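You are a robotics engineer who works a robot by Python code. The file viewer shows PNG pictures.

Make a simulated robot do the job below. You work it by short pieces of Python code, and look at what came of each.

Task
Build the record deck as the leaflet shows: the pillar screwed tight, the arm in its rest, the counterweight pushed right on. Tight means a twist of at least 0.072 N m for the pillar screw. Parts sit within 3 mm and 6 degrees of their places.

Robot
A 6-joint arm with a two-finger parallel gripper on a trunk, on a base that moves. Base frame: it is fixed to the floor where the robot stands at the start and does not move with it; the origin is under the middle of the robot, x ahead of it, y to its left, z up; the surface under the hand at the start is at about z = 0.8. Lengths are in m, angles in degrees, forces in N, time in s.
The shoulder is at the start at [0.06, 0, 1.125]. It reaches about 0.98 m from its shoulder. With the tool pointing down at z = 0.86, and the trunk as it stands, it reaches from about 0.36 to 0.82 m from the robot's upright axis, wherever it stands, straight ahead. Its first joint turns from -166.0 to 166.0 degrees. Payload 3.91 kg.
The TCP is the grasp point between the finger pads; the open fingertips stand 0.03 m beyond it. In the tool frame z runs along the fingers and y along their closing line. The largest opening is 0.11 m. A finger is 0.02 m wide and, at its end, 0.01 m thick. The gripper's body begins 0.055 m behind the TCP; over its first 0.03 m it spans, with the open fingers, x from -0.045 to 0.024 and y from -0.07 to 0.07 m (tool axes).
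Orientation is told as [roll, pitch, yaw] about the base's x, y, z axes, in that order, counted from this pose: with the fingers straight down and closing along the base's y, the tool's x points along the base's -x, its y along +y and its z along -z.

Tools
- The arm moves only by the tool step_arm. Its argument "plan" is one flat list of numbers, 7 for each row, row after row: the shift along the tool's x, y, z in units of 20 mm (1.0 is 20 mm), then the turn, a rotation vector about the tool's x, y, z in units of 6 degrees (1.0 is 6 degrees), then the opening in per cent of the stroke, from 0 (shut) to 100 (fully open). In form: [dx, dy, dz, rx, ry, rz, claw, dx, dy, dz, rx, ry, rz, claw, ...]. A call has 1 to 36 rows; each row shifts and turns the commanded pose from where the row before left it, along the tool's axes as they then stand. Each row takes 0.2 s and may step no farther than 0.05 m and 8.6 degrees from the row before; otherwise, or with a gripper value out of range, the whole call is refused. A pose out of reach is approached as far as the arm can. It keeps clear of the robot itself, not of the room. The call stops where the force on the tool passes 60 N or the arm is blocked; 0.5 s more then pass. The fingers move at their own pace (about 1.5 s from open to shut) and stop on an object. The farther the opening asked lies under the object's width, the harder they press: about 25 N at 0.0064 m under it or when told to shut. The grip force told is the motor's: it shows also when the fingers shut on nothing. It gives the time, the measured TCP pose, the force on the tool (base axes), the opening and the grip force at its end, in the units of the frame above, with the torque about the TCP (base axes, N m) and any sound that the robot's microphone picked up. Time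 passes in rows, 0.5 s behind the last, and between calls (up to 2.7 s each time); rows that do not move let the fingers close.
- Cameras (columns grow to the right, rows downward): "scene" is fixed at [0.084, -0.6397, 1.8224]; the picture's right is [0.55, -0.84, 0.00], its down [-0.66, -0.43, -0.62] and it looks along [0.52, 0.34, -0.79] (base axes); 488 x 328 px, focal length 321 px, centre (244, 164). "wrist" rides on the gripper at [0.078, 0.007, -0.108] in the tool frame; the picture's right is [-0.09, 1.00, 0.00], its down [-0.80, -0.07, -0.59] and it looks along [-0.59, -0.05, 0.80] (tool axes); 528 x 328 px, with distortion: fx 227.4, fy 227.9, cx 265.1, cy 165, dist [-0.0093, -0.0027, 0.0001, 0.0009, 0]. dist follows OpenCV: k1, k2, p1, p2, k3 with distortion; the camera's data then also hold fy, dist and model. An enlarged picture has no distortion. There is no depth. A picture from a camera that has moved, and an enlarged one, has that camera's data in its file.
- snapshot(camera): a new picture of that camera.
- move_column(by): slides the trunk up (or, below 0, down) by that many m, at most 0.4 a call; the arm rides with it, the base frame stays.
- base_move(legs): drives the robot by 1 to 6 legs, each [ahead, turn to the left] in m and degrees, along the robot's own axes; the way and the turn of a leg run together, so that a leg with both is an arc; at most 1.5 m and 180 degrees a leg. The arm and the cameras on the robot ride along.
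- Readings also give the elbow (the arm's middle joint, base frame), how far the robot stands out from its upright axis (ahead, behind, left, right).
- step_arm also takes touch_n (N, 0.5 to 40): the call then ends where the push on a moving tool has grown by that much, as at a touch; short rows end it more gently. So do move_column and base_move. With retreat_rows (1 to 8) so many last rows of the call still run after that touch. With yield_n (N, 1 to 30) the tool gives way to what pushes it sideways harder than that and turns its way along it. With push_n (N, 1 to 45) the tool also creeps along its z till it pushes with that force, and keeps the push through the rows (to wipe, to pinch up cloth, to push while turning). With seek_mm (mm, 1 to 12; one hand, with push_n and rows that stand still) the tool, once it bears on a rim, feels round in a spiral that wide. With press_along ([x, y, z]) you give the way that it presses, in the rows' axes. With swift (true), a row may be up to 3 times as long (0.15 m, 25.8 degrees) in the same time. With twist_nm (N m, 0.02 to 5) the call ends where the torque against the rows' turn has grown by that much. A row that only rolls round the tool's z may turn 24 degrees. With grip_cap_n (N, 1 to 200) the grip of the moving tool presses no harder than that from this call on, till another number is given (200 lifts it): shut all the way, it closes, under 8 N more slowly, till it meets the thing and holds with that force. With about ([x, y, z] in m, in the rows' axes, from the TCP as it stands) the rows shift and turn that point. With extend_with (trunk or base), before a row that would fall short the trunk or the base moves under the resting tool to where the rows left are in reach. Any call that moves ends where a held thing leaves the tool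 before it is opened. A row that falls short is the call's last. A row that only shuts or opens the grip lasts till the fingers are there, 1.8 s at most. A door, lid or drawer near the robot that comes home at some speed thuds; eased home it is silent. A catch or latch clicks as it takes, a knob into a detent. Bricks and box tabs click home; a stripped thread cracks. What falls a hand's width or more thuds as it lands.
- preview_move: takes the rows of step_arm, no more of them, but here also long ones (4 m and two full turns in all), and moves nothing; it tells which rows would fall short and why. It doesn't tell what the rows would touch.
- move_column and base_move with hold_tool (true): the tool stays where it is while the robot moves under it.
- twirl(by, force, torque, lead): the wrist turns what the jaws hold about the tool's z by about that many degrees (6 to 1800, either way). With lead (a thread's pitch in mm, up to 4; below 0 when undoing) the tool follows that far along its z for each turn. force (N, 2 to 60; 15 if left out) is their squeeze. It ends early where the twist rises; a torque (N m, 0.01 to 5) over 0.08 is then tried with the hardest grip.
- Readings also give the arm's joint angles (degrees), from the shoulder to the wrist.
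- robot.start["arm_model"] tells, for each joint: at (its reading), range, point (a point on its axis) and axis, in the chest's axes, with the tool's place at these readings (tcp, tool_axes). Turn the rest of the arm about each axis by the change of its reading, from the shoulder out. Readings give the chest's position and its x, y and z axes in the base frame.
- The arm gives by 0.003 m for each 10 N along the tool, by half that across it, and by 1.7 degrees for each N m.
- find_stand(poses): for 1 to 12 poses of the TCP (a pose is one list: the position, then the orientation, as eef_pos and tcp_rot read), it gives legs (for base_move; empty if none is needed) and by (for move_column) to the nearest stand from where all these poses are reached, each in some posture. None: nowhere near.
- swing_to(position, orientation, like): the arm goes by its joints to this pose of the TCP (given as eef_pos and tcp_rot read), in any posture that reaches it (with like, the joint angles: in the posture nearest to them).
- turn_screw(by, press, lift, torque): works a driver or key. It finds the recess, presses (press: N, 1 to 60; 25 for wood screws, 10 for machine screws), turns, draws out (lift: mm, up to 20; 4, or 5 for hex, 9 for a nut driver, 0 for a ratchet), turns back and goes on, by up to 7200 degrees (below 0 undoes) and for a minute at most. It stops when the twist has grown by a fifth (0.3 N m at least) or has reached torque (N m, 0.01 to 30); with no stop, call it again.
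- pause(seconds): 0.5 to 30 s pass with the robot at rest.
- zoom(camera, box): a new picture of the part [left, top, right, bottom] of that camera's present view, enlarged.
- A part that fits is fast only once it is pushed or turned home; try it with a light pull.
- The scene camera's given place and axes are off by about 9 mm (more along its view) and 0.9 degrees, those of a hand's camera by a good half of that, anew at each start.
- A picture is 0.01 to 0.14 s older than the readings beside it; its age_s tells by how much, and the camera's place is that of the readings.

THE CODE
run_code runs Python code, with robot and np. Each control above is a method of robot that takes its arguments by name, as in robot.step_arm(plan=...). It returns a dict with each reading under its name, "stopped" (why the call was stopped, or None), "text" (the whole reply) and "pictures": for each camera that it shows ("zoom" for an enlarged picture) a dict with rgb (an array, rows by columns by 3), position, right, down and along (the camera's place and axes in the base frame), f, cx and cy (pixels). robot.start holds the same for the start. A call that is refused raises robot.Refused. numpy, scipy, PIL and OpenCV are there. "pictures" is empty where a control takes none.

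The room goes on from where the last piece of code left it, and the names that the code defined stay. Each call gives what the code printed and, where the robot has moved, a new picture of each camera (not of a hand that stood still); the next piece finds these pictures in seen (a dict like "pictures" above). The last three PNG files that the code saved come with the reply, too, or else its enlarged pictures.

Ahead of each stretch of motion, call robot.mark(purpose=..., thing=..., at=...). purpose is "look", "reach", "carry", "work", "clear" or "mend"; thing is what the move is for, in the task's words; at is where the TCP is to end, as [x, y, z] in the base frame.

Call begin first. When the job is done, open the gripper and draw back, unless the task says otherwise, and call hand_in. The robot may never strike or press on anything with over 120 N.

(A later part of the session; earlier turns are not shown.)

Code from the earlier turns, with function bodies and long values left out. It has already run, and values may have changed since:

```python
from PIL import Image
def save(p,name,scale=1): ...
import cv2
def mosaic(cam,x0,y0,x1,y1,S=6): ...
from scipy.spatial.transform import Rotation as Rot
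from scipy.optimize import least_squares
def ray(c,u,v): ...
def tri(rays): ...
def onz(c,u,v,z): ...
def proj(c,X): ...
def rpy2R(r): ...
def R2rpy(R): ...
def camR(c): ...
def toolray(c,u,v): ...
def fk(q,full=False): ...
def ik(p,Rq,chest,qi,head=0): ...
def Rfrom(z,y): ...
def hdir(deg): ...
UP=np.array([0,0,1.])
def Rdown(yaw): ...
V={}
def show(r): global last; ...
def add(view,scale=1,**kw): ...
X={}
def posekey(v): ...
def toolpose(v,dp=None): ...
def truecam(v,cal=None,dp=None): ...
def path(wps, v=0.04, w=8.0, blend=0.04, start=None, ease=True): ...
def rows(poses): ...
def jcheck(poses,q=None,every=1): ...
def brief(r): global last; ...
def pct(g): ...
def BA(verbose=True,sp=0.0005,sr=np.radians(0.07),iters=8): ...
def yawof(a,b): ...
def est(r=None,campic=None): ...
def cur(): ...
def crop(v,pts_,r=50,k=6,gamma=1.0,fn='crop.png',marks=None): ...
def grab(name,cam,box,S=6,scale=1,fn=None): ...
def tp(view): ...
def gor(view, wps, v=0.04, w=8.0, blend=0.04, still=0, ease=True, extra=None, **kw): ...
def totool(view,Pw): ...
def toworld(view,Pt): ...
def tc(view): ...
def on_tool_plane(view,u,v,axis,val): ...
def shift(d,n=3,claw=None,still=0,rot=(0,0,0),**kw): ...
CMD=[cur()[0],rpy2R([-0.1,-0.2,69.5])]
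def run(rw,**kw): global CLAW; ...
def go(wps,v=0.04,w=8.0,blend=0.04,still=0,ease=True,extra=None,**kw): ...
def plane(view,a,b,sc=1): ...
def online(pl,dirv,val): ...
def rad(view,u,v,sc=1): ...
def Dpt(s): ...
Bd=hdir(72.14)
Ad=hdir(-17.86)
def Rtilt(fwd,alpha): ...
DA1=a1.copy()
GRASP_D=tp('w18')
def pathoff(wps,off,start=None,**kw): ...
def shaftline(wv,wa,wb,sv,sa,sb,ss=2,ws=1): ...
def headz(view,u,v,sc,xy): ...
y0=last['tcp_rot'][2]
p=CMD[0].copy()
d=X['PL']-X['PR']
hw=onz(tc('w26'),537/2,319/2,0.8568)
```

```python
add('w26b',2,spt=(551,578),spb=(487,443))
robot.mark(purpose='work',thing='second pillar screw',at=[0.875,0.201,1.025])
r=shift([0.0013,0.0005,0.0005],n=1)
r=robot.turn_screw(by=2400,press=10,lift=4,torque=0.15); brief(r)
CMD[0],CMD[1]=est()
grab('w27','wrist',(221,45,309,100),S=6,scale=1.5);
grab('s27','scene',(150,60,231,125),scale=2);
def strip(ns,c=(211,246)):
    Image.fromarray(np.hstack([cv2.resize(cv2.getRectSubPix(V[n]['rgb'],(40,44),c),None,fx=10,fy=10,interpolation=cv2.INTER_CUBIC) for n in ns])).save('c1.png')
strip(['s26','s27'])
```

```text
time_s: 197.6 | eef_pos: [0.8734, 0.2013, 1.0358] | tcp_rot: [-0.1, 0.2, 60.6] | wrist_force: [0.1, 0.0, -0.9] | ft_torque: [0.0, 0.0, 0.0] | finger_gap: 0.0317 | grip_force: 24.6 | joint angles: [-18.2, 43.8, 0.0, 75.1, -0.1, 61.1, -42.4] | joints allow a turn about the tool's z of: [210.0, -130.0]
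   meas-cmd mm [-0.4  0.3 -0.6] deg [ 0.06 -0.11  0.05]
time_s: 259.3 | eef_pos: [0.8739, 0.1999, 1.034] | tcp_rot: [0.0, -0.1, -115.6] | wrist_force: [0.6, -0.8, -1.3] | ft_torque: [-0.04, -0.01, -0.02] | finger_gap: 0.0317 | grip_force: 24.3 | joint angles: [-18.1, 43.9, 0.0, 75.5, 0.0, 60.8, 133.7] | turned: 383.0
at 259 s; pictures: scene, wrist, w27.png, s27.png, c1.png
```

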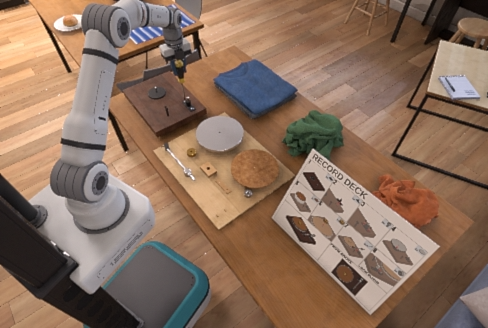

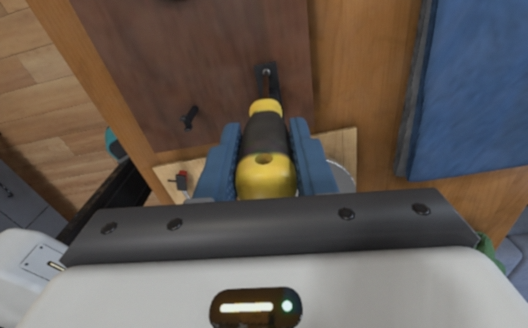

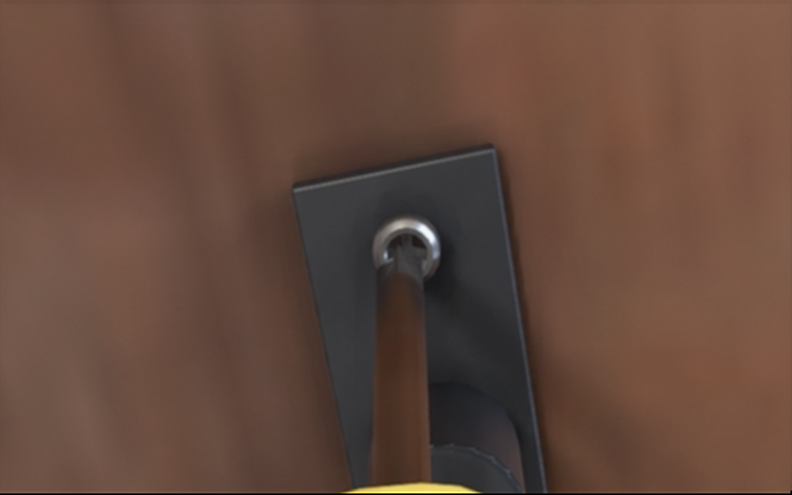

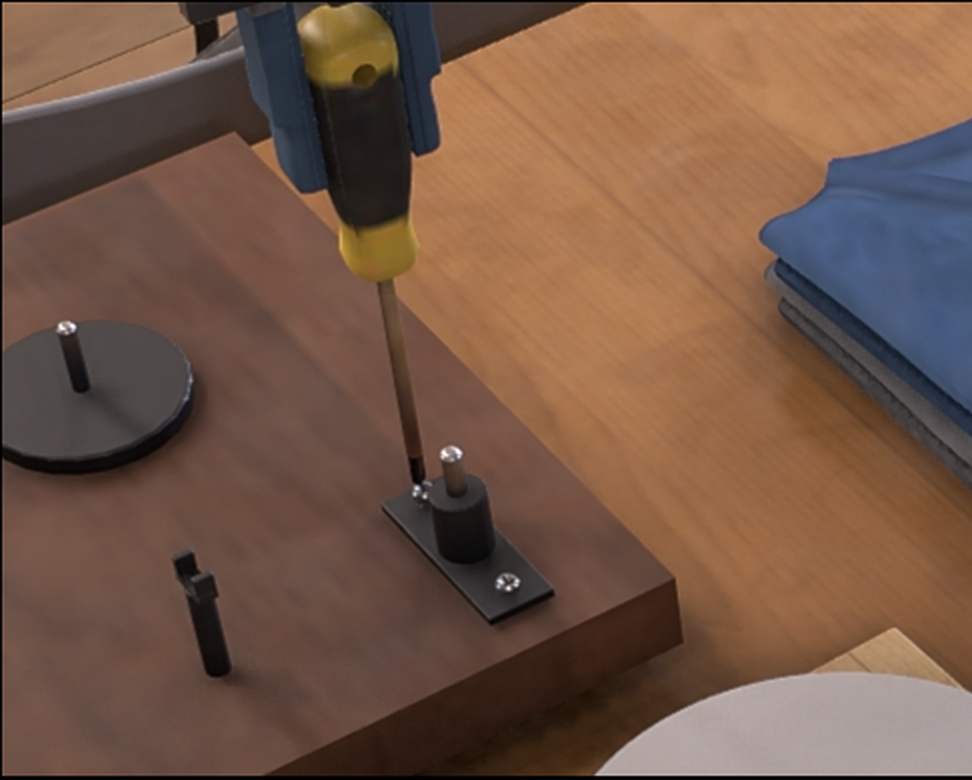

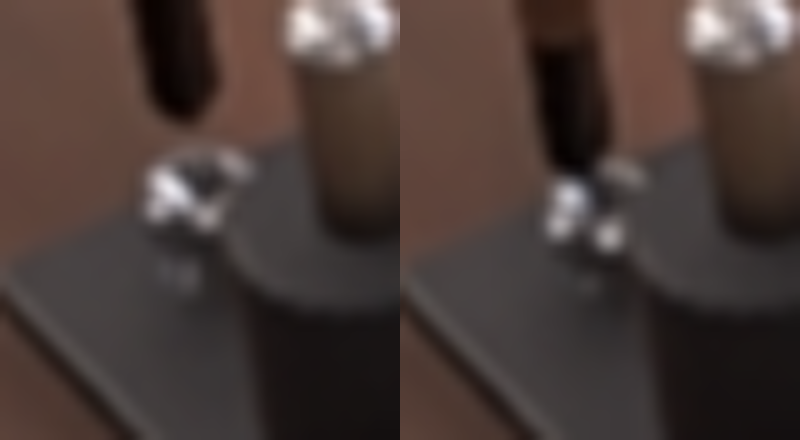

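```python
for i in range(2):
    r=robot.turn_screw(by=2000,press=10,lift=4,torque=0.15); brief(r)
    extra=[l for l in r['text'].split('\n') if ':' not in l or l.split(':')[0] not in r]
    if r['stopped'] or extra: print(extra); break
CMD[0],CMD[1]=est()
grab('w28','wrist',(221,45,309,100),S=6,scale=1.5);
grab('s28','scene',(150,60,231,125),scale=2);
strip(['s26','s27','s28'])
```

```text
time_s: 307.1 | eef_pos: [0.8724, 0.2007, 1.031] | tcp_rot: [0.2, -0.4, -96.2] | wrist_force: [1.0, 0.3, -0.4] | ft_torque: [0.01, 0.03, 0.01] | finger_gap: 0.0317 | grip_force: 23.8 | joint angles: [-18.2, 43.9, 0.0, 75.8, -0.5, 60.3, 114.6] | turned: 913.0
time_s: 332.9 | eef_pos: [0.8744, 0.2, 1.025] | tcp_rot: [-0.1, -0.5, 63.7] | wrist_force: [-0.9, -0.2, 0.8] | ft_torque: [-0.01, 0.09, -0.04] | finger_gap: 0.0317 | grip_force: 24.4 | joint angles: [-18.0, 44.2, 0.0, 76.1, 0.4, 59.2, -45.9] | turned: 392.0 | stopped: the twist has grown
[]
at 333 s; pictures: scene, wrist, w28.png, s28.png, c1.png
```

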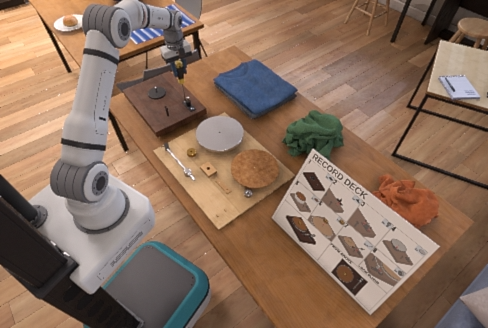

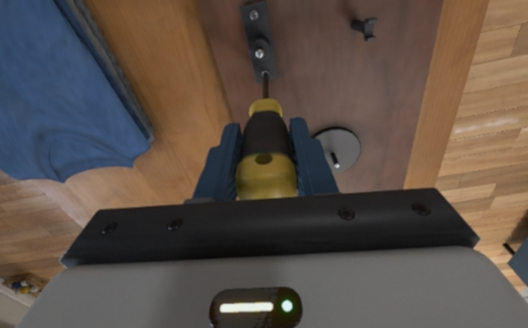

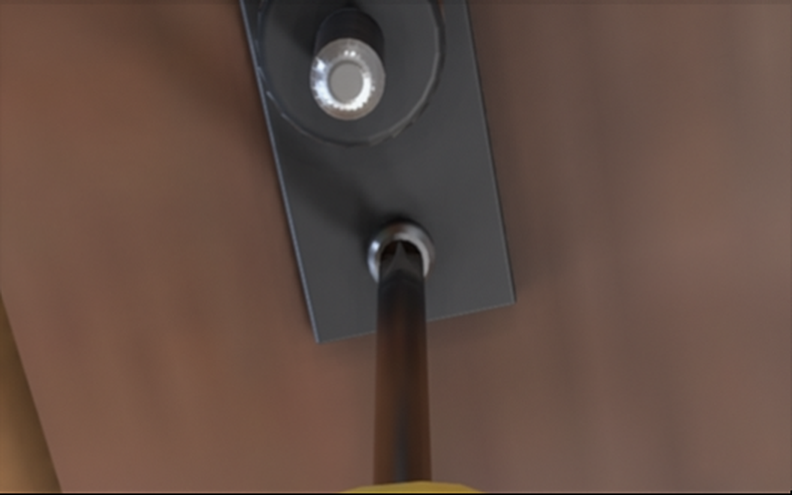

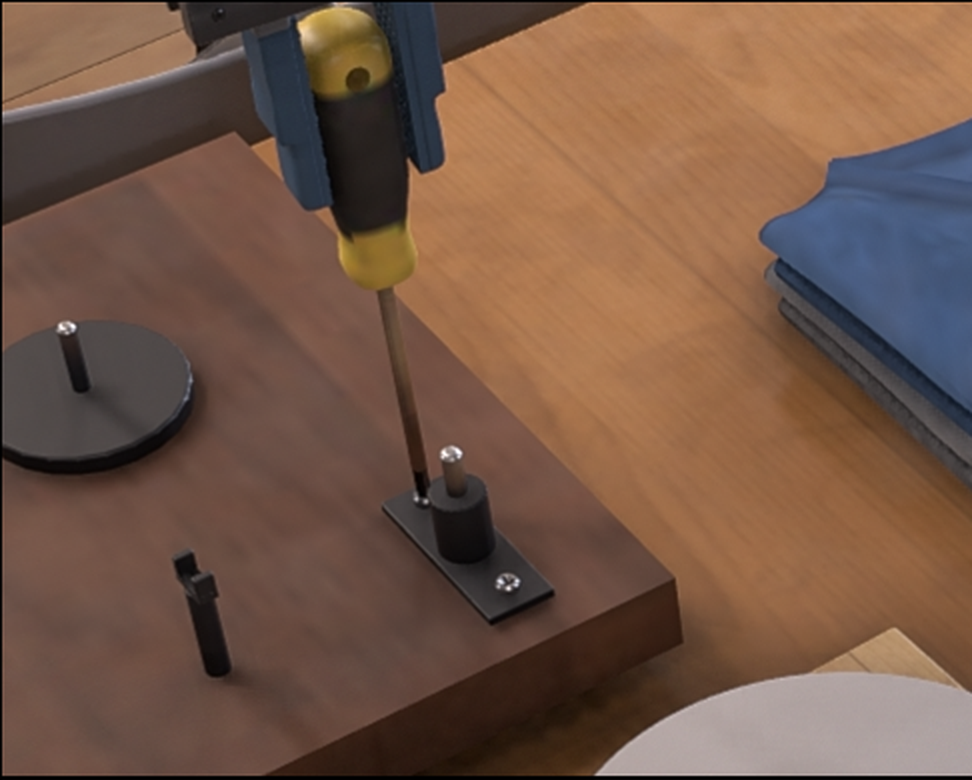

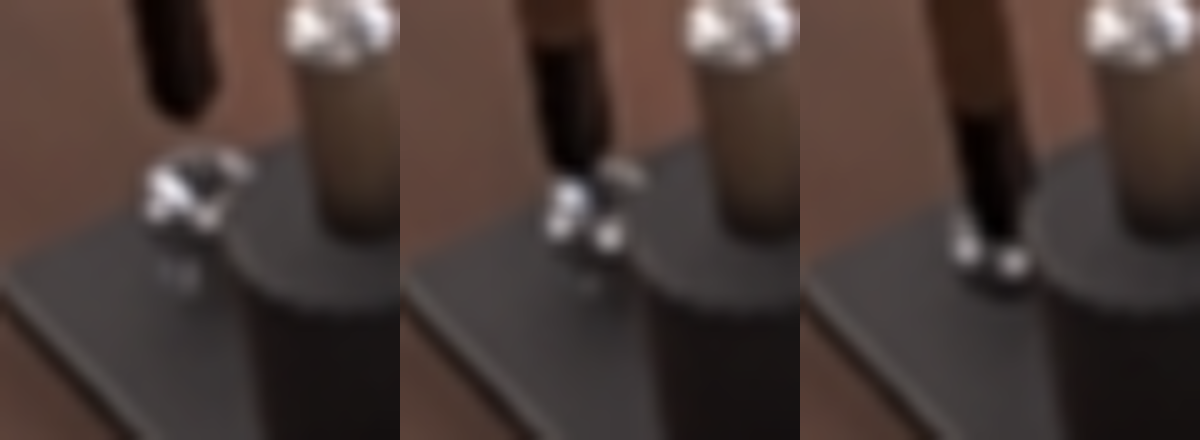

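```python
TIP=np.array([0.0006,-0.0003,0.175])
tip0=CMD[0]+CMD[1]@TIP
td=DA1-Bd*0.012; td[2]=0.8105
wps=[(tip0+[0,0,0.068],None,0),([0.72,-0.01,0.915],Rdown(-35),0),([0.578,-0.112,0.88],Rtilt(hdir(80),60),0),(td+[0,0,0.028],Rtilt(Bd,24),0),(td,Rtilt(Bd,20),0)]
ps=pathoff(wps,TIP,v=0.03,w=8.4,blend=0.02); print(len(ps)); Q=jcheck(ps)
for a,b,c in ps[::2]+ps[-1:]: print(a,a+b@TIP,round(np.degrees(np.arcsin(-b[2,2])),1))
print(np.max([np.linalg.norm(r_[:3])*0.02 for r_ in rows(ps)]),np.max([np.linalg.norm(r_[3:6])*6 for r_ in rows(ps)]))
```

```text
31
q min [-18.1  15.6  73.    0.   51.3 -45.9   0. ] max [ 66.2  59.9 124.6  39.3  79.6  34.    0. ] maxstep [5.9 8.1 4.6 4.2 4.8 7.1 0. ] end [ 66.2  59.9 107.4  39.3  79.6   8.5   0. ]
[0.8744 0.2004 1.0257] [0.8754 0.2011 0.8507] 89.4
[0.8744 0.2004 1.0555] [0.8754 0.2011 0.8805] 89.4
[0.865  0.1878 1.0935] [0.866  0.1884 0.9185] 89.5
[0.839  0.1524 1.0929] [0.8398 0.1527 0.9179] 89.5
[0.813  0.117  1.0922] [0.8135 0.1171 0.9172] 89.6
[0.7871 0.0815 1.0916] [0.7873 0.0814 0.9166] 89.7
[0.7612 0.0459 1.091 ] [0.7611 0.0458 0.916 ] 89.8
[0.7353 0.0101 1.0904] [0.7348 0.0102 0.9154] 89.9
[ 0.7094 -0.0299  1.0861] [ 0.7055 -0.0204  0.9114] 86.8
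[ 0.6793 -0.0762  1.0751] [ 0.6721 -0.0444  0.9032] 79.4
[ 0.6431 -0.1222  1.0614] [ 0.6387 -0.0684  0.895 ] 72.2
[ 0.6012 -0.1658  1.0455] [ 0.6054 -0.0923  0.8867] 65.3
[ 0.5595 -0.2051  1.0227] [ 0.5773 -0.1107  0.8764] 56.9
[ 0.5368 -0.2353  0.9717] [ 0.5704 -0.1067  0.8578] 40.8
[ 0.5163 -0.254   0.9102] [ 0.5642 -0.1024  0.8372] 24.8
[ 0.5135 -0.2588  0.8698] [ 0.5637 -0.102   0.8105] 20.0
[ 0.5135 -0.2588  0.8698] [ 0.5637 -0.102   0.8105] 20.0
0.034440388281592224 8.331904112410347
at 333 s; pictures: none, as the robot has not moved
```

```python
robot.mark(purpose='carry',thing='screwdriver',at=[0.512,-0.258,0.83])
r=run(rows(ps))
grab('w29','wrist',(170,0,370,200),S=5);
grab('s29','scene',(165,140,265,250),scale=1.6);
```

```text
time_s: 339.2 | eef_pos: [0.5135, -0.2595, 0.8714] | tcp_rot: [-0.2, 69.8, -108.0] | wrist_force: [-0.3, 0.4, -0.4] | ft_torque: [-0.04, -0.02, 0.01] | finger_gap: 0.0317 | grip_force: 24.8 | joint angles: [66.1, 59.7, 0.0, 107.6, 39.3, 79.4, 8.7] | joints allow a turn about the tool's z of: [160.0, -180.0]
   meas-cmd mm [0.3 0.  1.3] deg [-0.2   0.18  0.08]
at 339 s; pictures: scene, wrist, w29.png, s29.png
```

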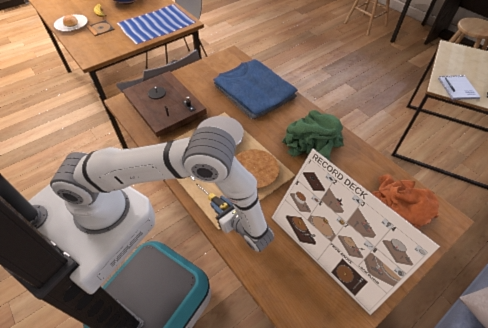

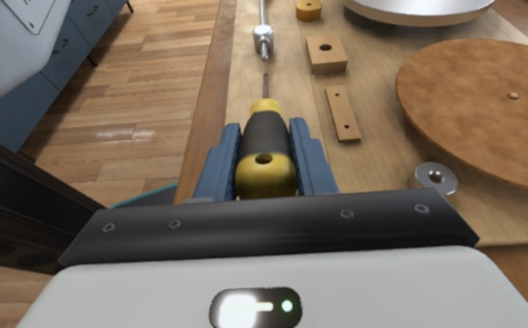

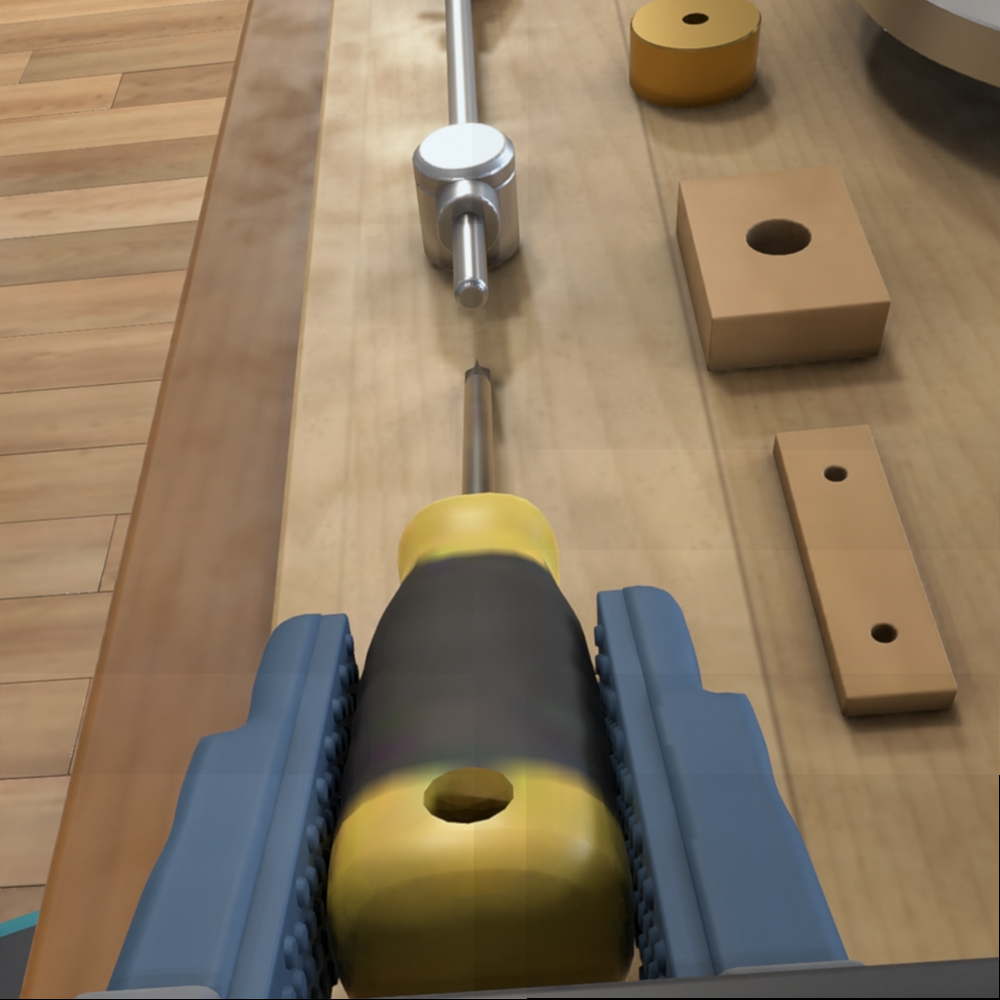

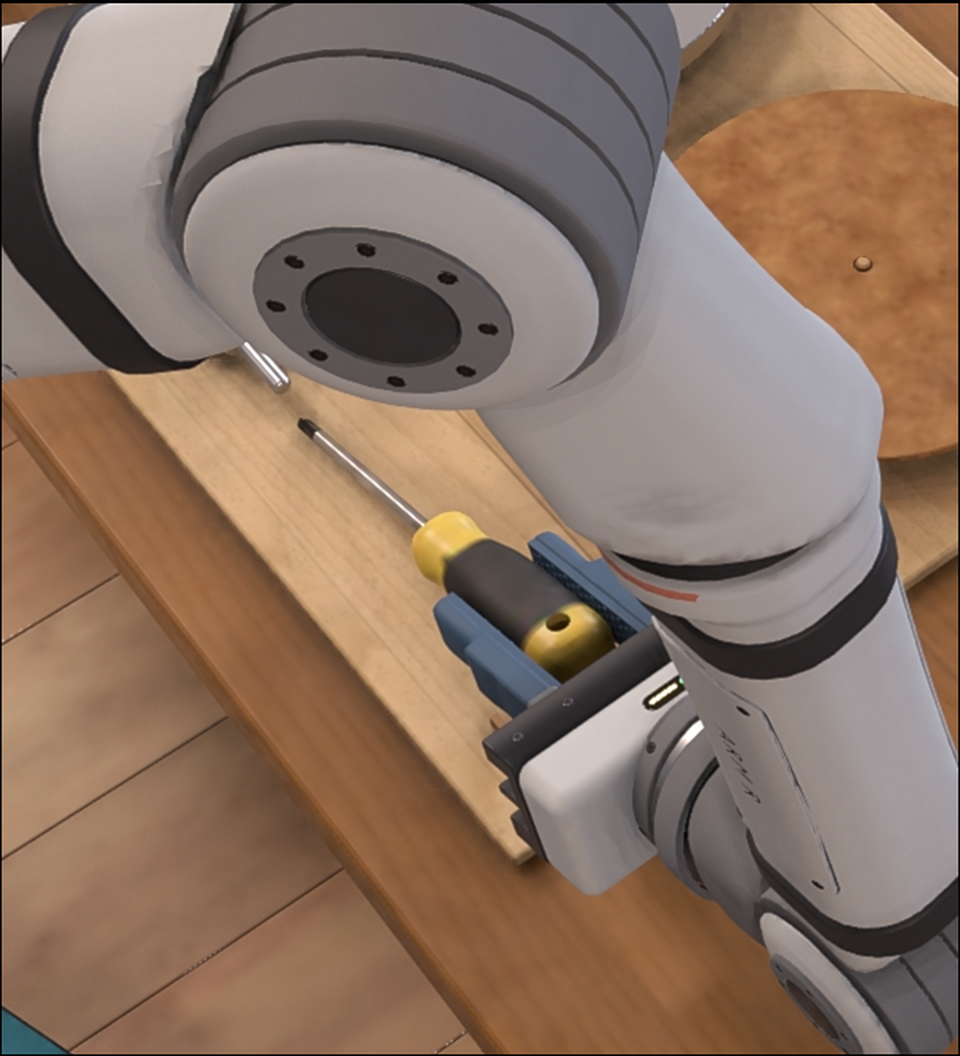

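```python
add('w29',1,stub=(471,293),hub=(462,149),puck=(695,18),st0=(778,237),st1=(713,318),st2=(889,301),sh1=(835,473),sh2=(884,633),sb4=(845,700),sb3=(955,690))
grab('w29b','wrist',(325,0,528,60),S=6,scale=1.4);
p,Rq=est(); tgt=GRASP_D[0]-Bd*0.003; tgt[2]=0.8287
d=tgt-p; print(d)
rw=rows(path([(CMD[0]+d*[1,1,0.35],None,0),(CMD[0]+d,None,0)],v=0.005,blend=0.002,start=tuple(CMD),ease=False))
r=run(rw,touch_n=6,grip_cap_n=7)
grab('w30','wrist',(170,0,370,200),S=5);
```

```text
[-0.0012  0.0005 -0.0424]
time_s: 341.8 | eef_pos: [0.5131, -0.2593, 0.8293] | tcp_rot: [0.7, 70.0, -107.1] | wrist_force: [-0.9, -0.5, -1.3] | ft_torque: [-0.05, 0.03, 0.02] | finger_gap: 0.0318 | grip_force: 8.2 | joint angles: [66.4, 65.4, 0.0, 104.3, 39.6, 77.7, 6.7] | joints allow a turn about the tool's z of: [160.0, -180.0] | stopped in row 9: the force on the tool changed by as much as was asked; the commanded pose now lies on the row's line, as far along as the tool got
   meas-cmd mm [ 0.6 -1.1  1.4] deg [-0.09 -0.25  0.03]
at 342 s; pictures: scene, wrist, w29b.png, w30.png
```

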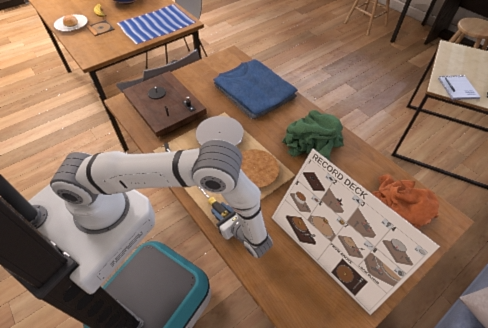

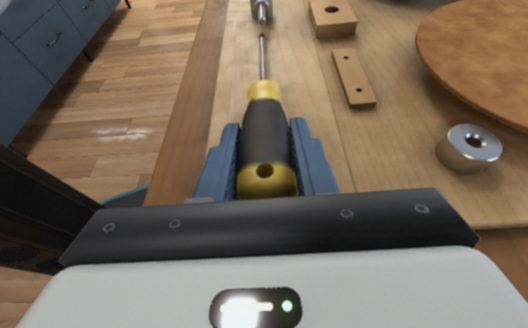

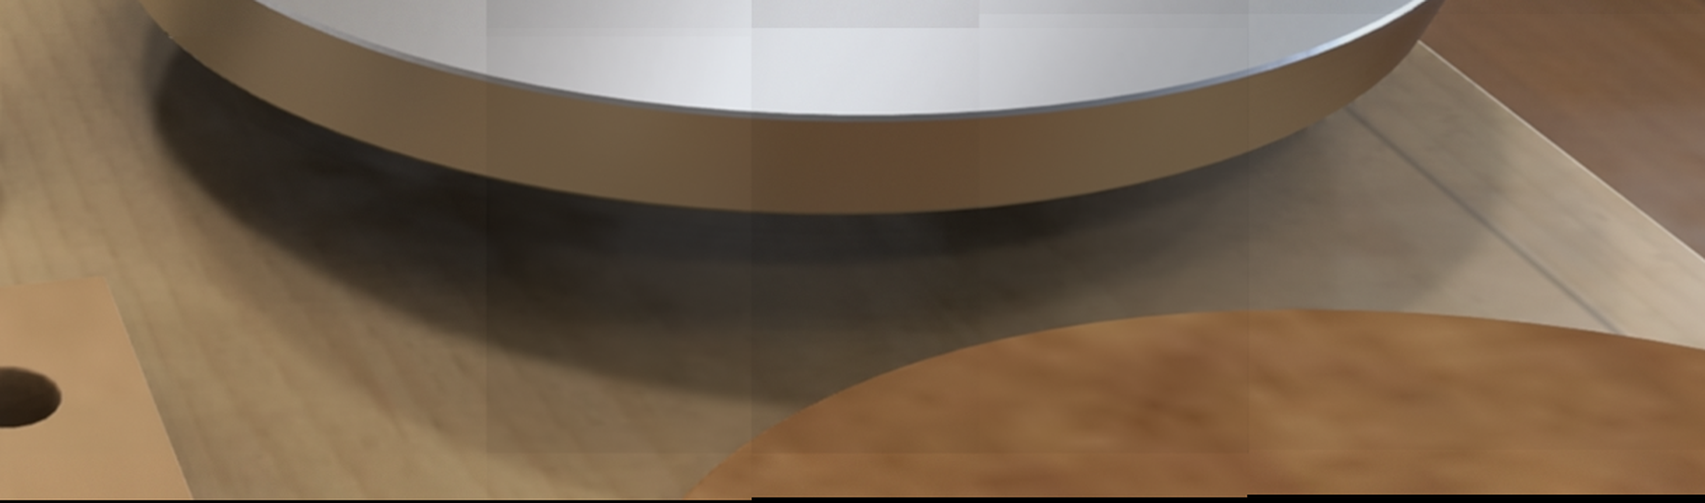

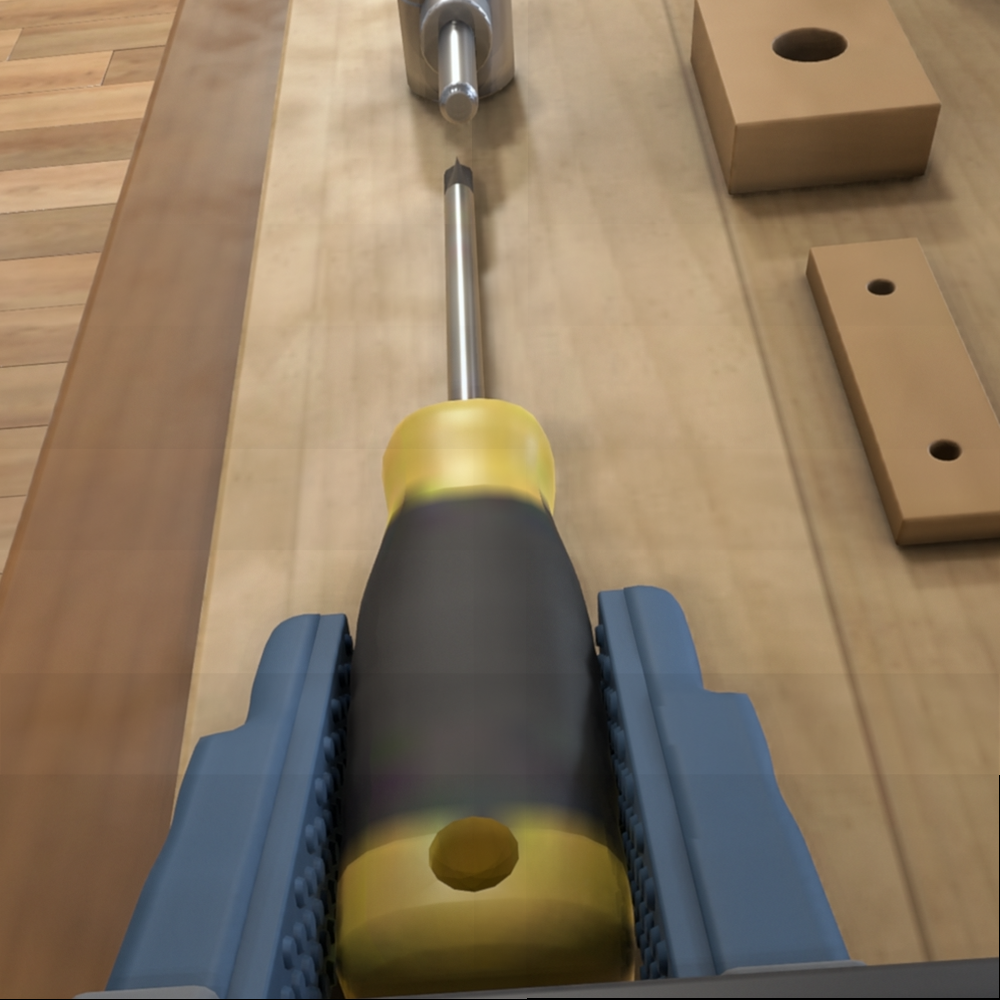

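```python
BA(['plat','mat','spt','spb','hub','puck','stub','cw','c1','pB','pD','pE','pA'])
def circ(view,pts_,z,sc=1):
    Pw=np.array([onz(tc(view),u/sc,v/sc,z) for u,v in pts_]); 
    s=least_squares(lambda c:np.linalg.norm(Pw[:,:2]-c[:2],axis=1)-c[2],[*Pw[:,:2].mean(0),0.09]); return s.x,np.round(s.fun*1e3,1)
print('platter',circ('w1a',[(1333,421),(976,760),(1325,1072),(1697,735),(1100,510),(1560,470),(1100,1003),(1560,990)],X['plat'][2]))
print('mat',circ('w1a',[(360,201),(89,440),(849,670),(170,690),(640,300),(450,888),(810,800)],X['mat'][2]))
def zat(view,u,v,c,R_,sc=1,near=True):
    o,d=ray(tc(view),u/sc,v/sc); a=d[:2]@d[:2]; b=2*d[:2]@(o[:2]-c[:2]); cc=(o[:2]-c[:2])@(o[:2]-c[:2])-R_**2
    t=(-b+(-1 if near else 1)*np.sqrt(b*b-4*a*cc))/(2*a); return round((o+d*t)[2],4)
for R_ in (0.0925,0.095):
    print(R_,'platter top,bottom',zat('w29b',850,118,X['plat'],R_,1.4),zat('w29b',850,214,X['plat'],R_,1.4), zat('w2b',700,812,X['plat'],R_),zat('w2b',700,775,X['plat'],R_))
for R_ in (0.0875,0.09): print(R_,'mat top,bottom',zat('w17b',600,600,X['mat'],R_),zat('w17b',600,621,X['mat'],R_))
print('sub',circ('w26b',[(555,143),(825,368),(735,577),(510,693),(285,235),(775,238)],X['spb'][2],2))
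for z in (0.850,0.853,0.856): print(z,circ('s17b',[(395,345),(612,320),(505,261),(503,400),(420,383),(590,365)],z,2)[0])
# gripper body in the wrist picture
for q in [(170,785),(1447,717),(290,632),(1305,560),(192,805),(1425,745)]:
    print(q,on_tool_plane('w0F',*q,0,0.024))
# finger outline
for q in [(335,850),(343,620),(287,640),(255,770),(195,935),(380,505),(420,493)]:
    print(q,on_tool_plane('w6',*q,0,0.0095)*1e3+[0,11.55,0])
```

```text
chi2 216 n 259
scene [-5.8279  9.9525 -2.8449] [-0.0951  0.2225 -0.1006]
wrist [-2.3412  0.5553 -0.1485] [-0.1041 -0.3616  0.0925] sd [0.24 0.16 0.45] [0.05 0.05 0.05] f [0.0095 0.0297 0.0009]
  big w0 pc1 [-0.8  3.9]
  big w2 sb1 [-3.1  5.8]
  big w7b fLp [-3.8 -0.3]
plat [ 0.8105 -0.035   0.8399] [0.3 0.3 0.6]
mat [ 0.7399 -0.2537  0.8306] [0.4 0.3 0.5]
spt [0.8492 0.3501 0.883 ] [0.5 0.9 1.1]
spb [0.8493 0.3501 0.8534] [0.5 0.8 1. ]
hub [ 0.582  -0.0459  0.8332] [0.4 0.4 0.6]
puck [0.6725 0.0081 0.8242] [0.3 0.3 0.6]
stub [ 0.5672 -0.0926  0.8246] [0.2 0.4 0.4]
cw [ 0.572  -0.2665  0.8247] [0.2 0.3 0.4]
c1 [ 0.4585 -0.283   0.8078] [0.4 0.5 0.5]
pB [0.8946 0.0988 0.8456] [0.4 0.3 0.6]
pD [0.6607 0.1845 0.8456] [0.3 0.4 0.6]
pE [0.7769 0.5023 0.8456] [1.  1.2 0.6]
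pA [1.0119 0.4175 0.8456] [0.8 0.8 0.6]
platter (array([ 0.8096, -0.0348,  0.0996]), array([-0.4, -0.5,  0.5, -0.7, -0.5,  1.7,  0.6, -0.8]))
mat (array([ 0.7398, -0.254 ,  0.0943]), array([-0.4, -1.1,  0.2,  1.4,  0.9, -0.3, -0.6]))
0.0925 platter top,bottom 0.8356 0.8228 0.8258 0.8121
0.095 platter top,bottom 0.8368 0.8241 0.8303 0.8174
0.0875 mat top,bottom 0.8266 0.8235
0.09 mat top,bottom 0.8283 0.8253
sub (array([0.8493, 0.3499, 0.0411]), array([-0.1,  0. ,  0.4, -0.3,  0.2, -0.2]))
0.85 [0.8513 0.3519 0.0417]
0.853 [0.8489 0.3489 0.0416]
0.856 [0.8465 0.3459 0.0415]
(170, 785) [ 0.024  -0.0536 -0.0754]
(1447, 717) [ 0.024   0.0544 -0.0753]
(290, 632) [ 0.024  -0.0536 -0.0575]
(1305, 560) [ 0.024   0.0543 -0.0566]
(192, 805) [ 0.024  -0.05   -0.0774]
(1425, 745) [ 0.024   0.0511 -0.0776]
(335, 850) [  9.5     -5.6976 -29.9917]
(343, 620) [ 9.5    -9.7885  4.2121]
(287, 640) [  9.5    -14.7668   1.321 ]
(255, 770) [  9.5    -13.9689 -19.0213]
(195, 935) [  9.5    -14.646  -38.3086]
(380, 505) [ 9.5    -8.9916 28.5356]
(420, 493) [ 9.5    -4.7249 30.7105]
at 342 s; pictures: none, as the robot has not moved
```

```python
d=grab('w30b','wrist',(330,0,528,120),S=6)
im=(255*(d['rgb']/255.)**0.5).astype(np.uint8).copy()
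def drawcirc(im,view,c,R_,z,col=(0,255,0),sc=1):
    t=np.linspace(0,2*np.pi,120); Pw=np.stack([c[0]+R_*np.cos(t),c[1]+R_*np.sin(t),z+0*t],1)
    for u,v in proj(tc(view),Pw)*sc:
        if abs(u)<5000 and abs(v)<5000: cv2.circle(im,(int(round(u)),int(round(v))),1,col,-1)
for R_ in (0.03,0.05): drawcirc(im,'w30b',X['plat'],R_,0.8075)
Image.fromarray(im).save('c1.png')
im=(255*(V['w29b']['rgb']/255.)**0.45).astype(np.uint8).copy()
for R_ in (0.04,0.05,0.06): drawcirc(im,'w29b',X['plat'],R_,0.8075)
drawcirc(im,'w29b',X['plat'],0.1,0.8275,(255,0,0))
Image.fromarray(im).save('c2.png')
# wrist bulk: overlay circles on the start picture
im=cv2.resize(V['s0G']['rgb'],None,fx=2,fy=2,interpolation=cv2.INTER_CUBIC); p,Rq=tp('s0G'); t=np.linspace(0,2*np.pi,80)
def dots(Pt,col):
    for u,v in proj(tc('s0G'),p+Pt@Rq.T)*2: cv2.circle(im,(int(u),int(v)),1,col,-1)
for z,R_ in ((-0.11,0.036),(-0.135,0.036),(-0.155,0.046)): dots(np.stack([R_*np.cos(t),R_*np.sin(t),z+0*t],1),(0,255,0))
for y in (-0.04,0.04): dots(np.stack([0.04*np.cos(t),y+0*t,-0.205+0.04*np.sin(t)],1)@Rot.from_euler('z',6.85,degrees=True).as_matrix().T,(255,0,0))
for z in (-0.057,-0.077):
    for a,b in (((0.024,-0.054),(0.024,0.054)),((0.024,-0.054),(-0.024,-0.054))):
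        dots(np.array([[a[0]+(b[0]-a[0])*k,a[1]+(b[1]-a[1])*k,z] for k in np.linspace(0,1,30)]),(255,255,0))
Image.fromarray(im).save('c3.png')
```

```text
at 342 s; pictures: c1.png, c2.png, c3.png
```

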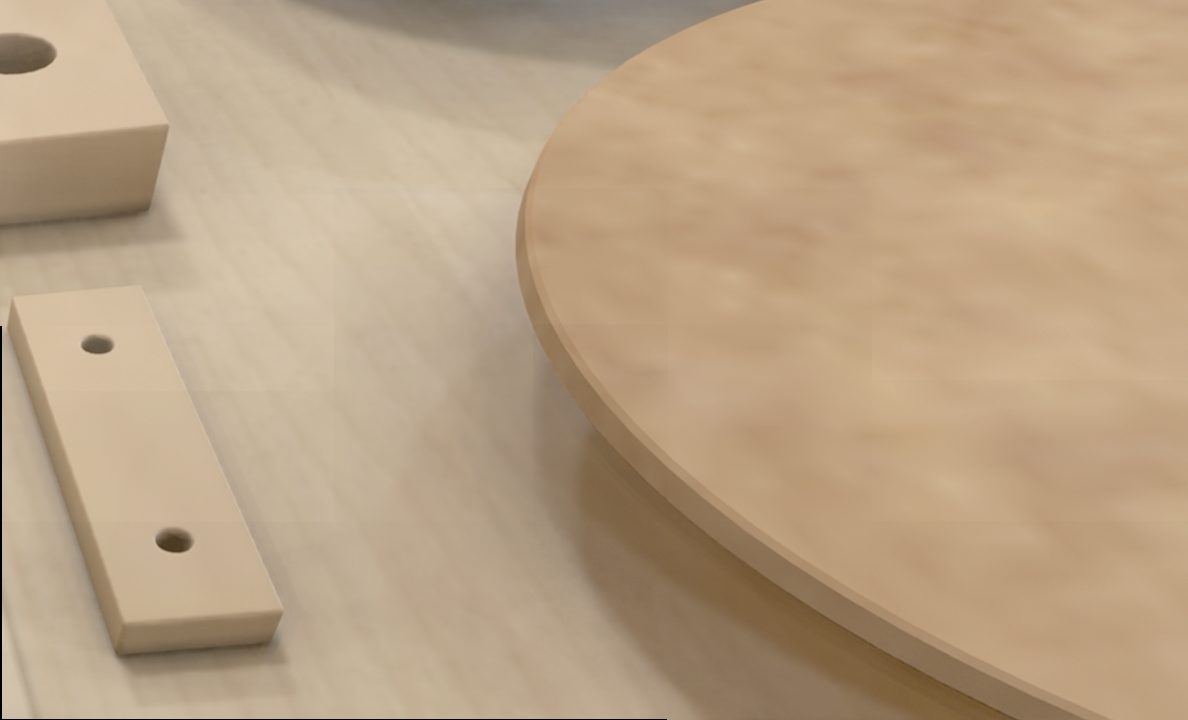

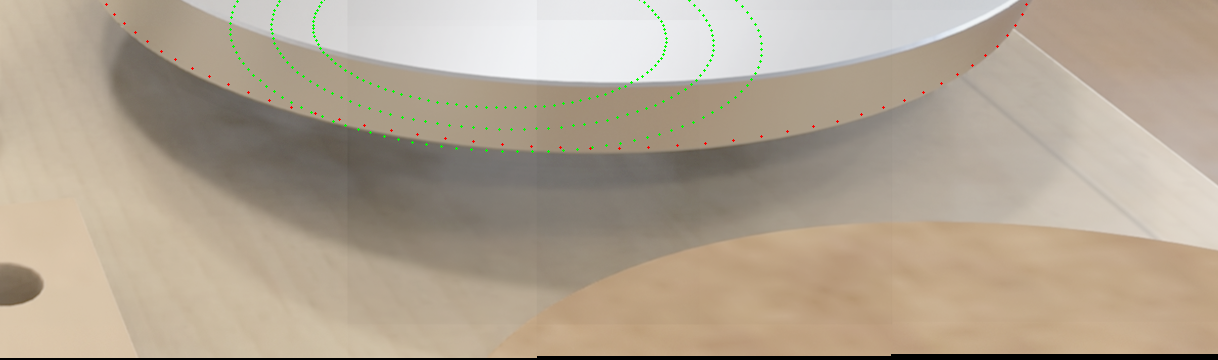

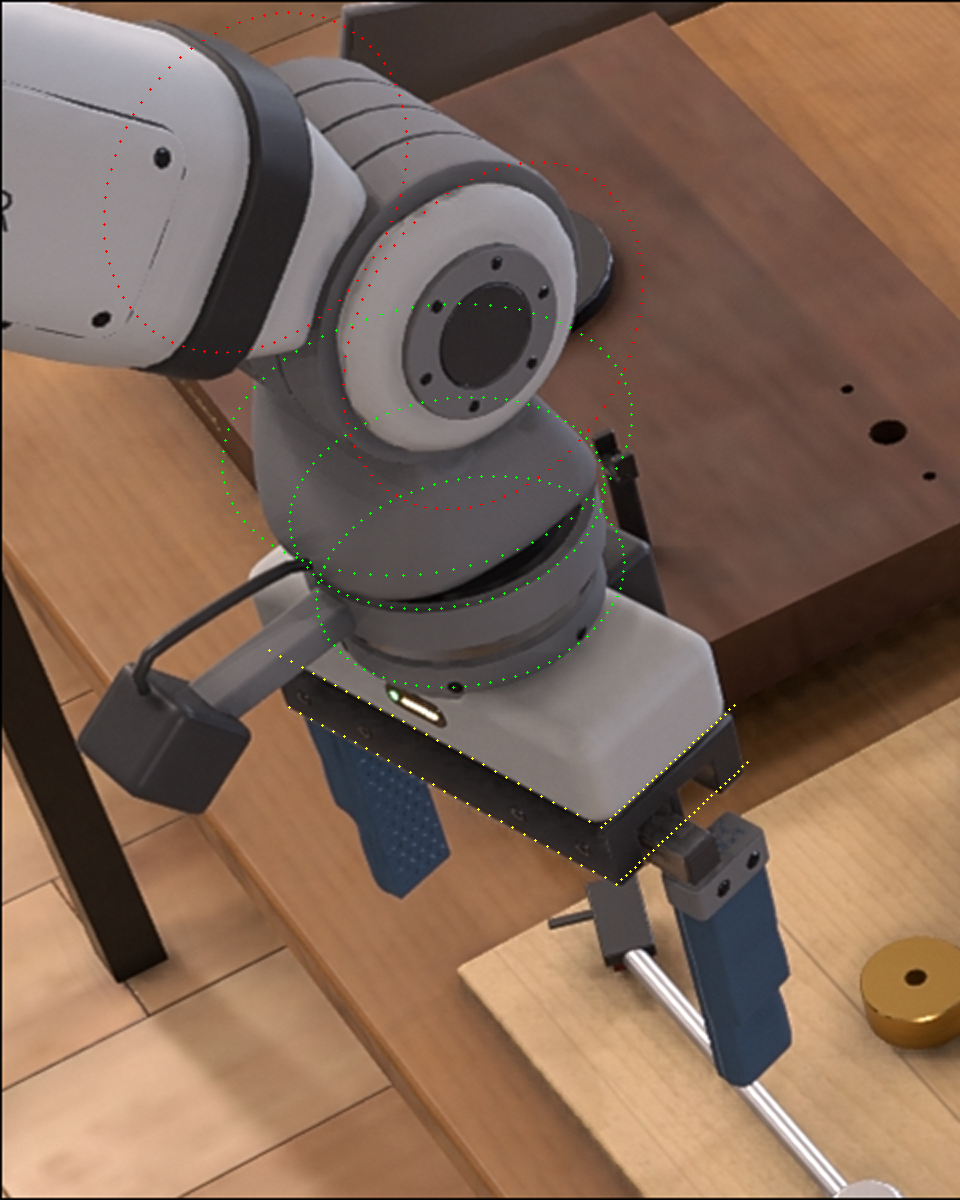

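```python
ZB=0.8073; ZT=0.801
ap=hdir(-20.15); bp=hdir(69.85)
def boxpts(x0,x1,y0,y1,z0,z1,st=0.005):
    g=[np.linspace(a,b,max(2,int(abs(b-a)/st)+1)) for a,b in ((x0,x1),(y0,y1),(z0,z1))]
    G=np.stack(np.meshgrid(*g,indexing='ij'),-1); m=np.zeros(G.shape[:3],bool); m[[0,-1]]=1; m[:,[0,-1]]=1; m[:,:,[0,-1]]=1
    return G[m]
def cylpts(R_,z0,z1):
    t=np.linspace(0,2*np.pi,36); return np.concatenate([np.stack([R_*np.cos(t),R_*np.sin(t),z+0*t],1) for z in np.arange(z0,z1+1e-6,0.008)])
def handpts(g):
    d={}
    for s,n in ((1,'f+'),(-1,'f-')):
        d[n]=np.concatenate([boxpts(-.01,.01,s*g/2,s*(g/2+.01),0.003,0.03,.004),boxpts(-.011,.011,s*g/2,s*(g/2+.015),-.057,0.003,.004)])
    d['body']=np.concatenate([boxpts(-.024,.024,-.0545,.0545,-.078,-.055),boxpts(-.023,.023,-.051,.051,-.103,-.078),boxpts(-.045,-.02,-.022,.022,-.105,-.055)])
    d['cam']=boxpts(.06,.112,-.015,.03,-.145,-.095)
    d['wrist']=np.concatenate([cylpts(.034,-.135,-.103),cylpts(.043,-.245,-.135)])
    return d
OBJ={}
def ocyl(c,R_,z1,z0=0): return ('c',np.array(c[:2]),R_,z0,z1)
def obox(c,u,hu,hv,z1,z0=0): return ('b',np.array(c[:2]),np.array(u[:2]),hu,hv,z0,z1)
bc=(X['c1']+X['c3'])/2; pc=(X['pB']+X['pE'])/2
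OBJ.update(table=obox(0.486*ap+0.35*ap-0.05*bp,ap,0.35,0.72,ZT),board=obox(bc,Ad,0.183,0.232,ZB),plinth=obox(pc,ap,0.125,0.17,0.8456),
  stand=obox(X['st0'],Ad,0.02,0.028,0.8217),holder=obox((X['sh1']+X['sh2'])/2,Ad,0.01,0.038,0.8133),puck=ocyl(X['puck'],0.018,0.8245),cw=ocyl(X['cw'],0.0135,0.8247),
  hub=ocyl(X['hub'],0.012,0.8335),tube=obox(X['hub']+Bd*0.055,Ad,0.004,0.105,0.829),shell=obox(X['hub']+Bd*0.172,Ad,0.025,0.022,0.834),
  handle=obox(Dpt(0.158),Ad,0.017,0.057,0.841),shaft=obox(Dpt(0.05),Ad,0.003,0.055,0.823),
  platter=ocyl(X['plat'],0.1,0.8395,0.827),mat=ocyl(X['mat'],0.095,0.8306,0.8272),pstand=ocyl(X['plat'],0.045,0.832),mstand=ocyl(X['mat'],0.045,0.832),
  rest=ocyl(X['restb'],0.011,0.895),pillar=ocyl(X['Ppin'],0.011,0.894),sub=ocyl(X['spb'],0.042,0.8535),spindle=ocyl(X['spb'],0.0035,0.883),
  leaflet=obox(0.85*Ad-0.42*Bd,Ad,0.14,0.22,1.08),shirts=obox([1.11,0.03],hdir(-10),0.16,0.16,0.85))
def sdist(o,Pw):
    if o[0]=='c': dh=np.linalg.norm(Pw[:,:2]-o[1],axis=1)-o[2]
    else:
        q=Pw[:,:2]-o[1]; u=np.abs(q@o[2])-o[3]; v=np.abs(q@np.array([-o[2][1],o[2][0]]))-o[4]
        dh=np.where((u>0)&(v>0),np.hypot(u,v),np.maximum(u,v))
    dz=np.maximum(Pw[:,2]-o[-1],o[-2]-Pw[:,2])
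    return np.where((dh>0)&(dz>0),np.hypot(dh,dz),np.maximum(dh,dz))
def clear(ps,skip=(),held=None,lim=0.012,gap=None):
    best={}
    pp=[]
    for i,(a,b) in enumerate(zip(ps,ps[1:]+ps[-1:])):
        pp.append((i,a)); pp.append((i+.5,((a[0]+b[0])/2,Rot.from_matrix([a[1],b[1]]).mean().as_matrix(),(a[2]+b[2])/2)))
    for i,(p,Rq,c) in pp:
        hp=handpts(gap if gap is not None else c*0.0011)
        if held is not None: hp['held']=held
        for n,Pt in hp.items():
            Pw=p+Pt@Rq.T
            if Pw[:,2].min()>1.1: continue
            for on,o in OBJ.items():
                if on in skip or (n,on) in skip: continue
                d=sdist(o,Pw).min()
                if d<lim and d<best.get((n,on),(1,))[0]: best[(n,on)]=(d,i)
    print('clearances:',{k:(round(float(v[0])*1e3,1),v[1]) for k,v in best.items()})
def Rside(head,tilt):
    f=hdir(head); t=np.radians(tilt); return Rfrom(f*np.cos(t)-UP*np.sin(t),f*np.sin(t)+UP*np.cos(t))
HP=-42; gP=0.065
def padpose(c,head,r_,z,tilt,g):
    # TCP pose with the lower pad's tip r_ from the disc's centre, at height z
    Rq=Rside(head,tilt); tip=np.array([c[0],c[1],z])-hdir(head)*r_
    return tip-Rq@np.array([0,-g/2,0.03]),Rq,pct(g)
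p=CMD[0].copy(); Rq=CMD[1]; CLAW=42
wpsA=[(p-Rq[:,2]*0.055+[0,0,0.03],None,42),([0.56,-0.23,0.98],Rtilt(hdir(68),65),50),([0.67,-0.06,1.01],Rdown(-125),pct(gP)),([0.70,0.055,0.965],Rside(HP,55),pct(gP)),padpose(X['plat'],HP,0.112,0.85,20,gP)]
psA=path(wpsA,start=tuple(CMD),w=8.4,blend=0.04); print(len(psA)); Q=jcheck(psA); print(Q[::3].round(0)); clear(psA)
wpsB=[padpose(X['plat'],HP,0.108,0.8205,19,gP),padpose(X['plat'],HP,0.082,0.8205,17,gP),padpose(X['plat'],HP,0.060,0.8205,11,gP)]
CLAW=pct(gP); psB=path(wpsB,start=psA[-1][:2],v=0.005,w=1.5,blend=0.004,ease=False); print(len(psB)); jcheck(psB,Q[-1,:6]); clear(psB); print(psB[-1][0])
clear([psB[-1]],gap=0.012,skip=('platter',))
CLAW=0
```

```text
24
q min [ -30.2   17.6  102.3 -109.1   20.2    6.9    0. ] max [ 69.   65.5 134.2  39.6  81.7 273.4   0. ] maxstep [ 8.3  7.   5.8 28.7 10.1 35.8  0. ] end [ -30.2   53.5  129.9 -109.    71.1  273.4    0. ]
[[  66.   65.  104.   40.   78.    7.    0.]
 [  69.   59.  103.   36.   82.   12.    0.]
 [  60.   39.  119.   37.   60.   20.    0.]
 [  44.   22.  129.   31.   41.   44.    0.]
 [  19.   18.  129.   13.   33.   91.    0.]
 [  -2.   19.  130.  -22.   23.  148.    0.]
 [ -21.   28.  134.  -90.   32.  238.    0.]
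 [ -29.   46.  132. -109.   61.  269.    0.]]
clearances: {('f+', 'table'): (8.7, 0), ('f+', 'board'): (2.4, 0), ('f+', 'cw'): (9.0, 0), ('f+', 'handle'): (6.0, 0), ('f-', 'table'): (8.7, 0), ('f-', 'board'): (2.4, 0), ('f-', 'handle'): (6.1, 2), ('body', 'table'): (4.9, 0)}
16
q min [ -30.2   53.5  122.5 -114.3   71.1  273.4    0. ] max [ -24.8   63.6  129.9 -109.    81.5  275.9    0. ] maxstep [0.7 0.9 0.7 0.6 1.6 0.5 0. ] end [ -24.8   63.6  122.5 -114.3   81.5  275.7    0. ]
clearances: {('f-', 'platter'): (-0.9, 15), ('body', 'shell'): (-1.9, 6), ('f-', 'board'): (3.4, 15), ('f-', 'shell'): (7.4, 6), ('body', 'tube'): (7.4, 6), ('f-', 'table'): (9.7, 15), ('body', 'board'): (7.8, 15), ('wrist', 'shell'): (8.9, 15)}
[0.7486 0.0207 0.8581]
clearances: {('body', 'board'): (7.8, 0), ('body', 'shell'): (7.0, 0), ('wrist', 'shell'): (8.9, 0)}
at 342 s; pictures: none, as the robot has not moved
```

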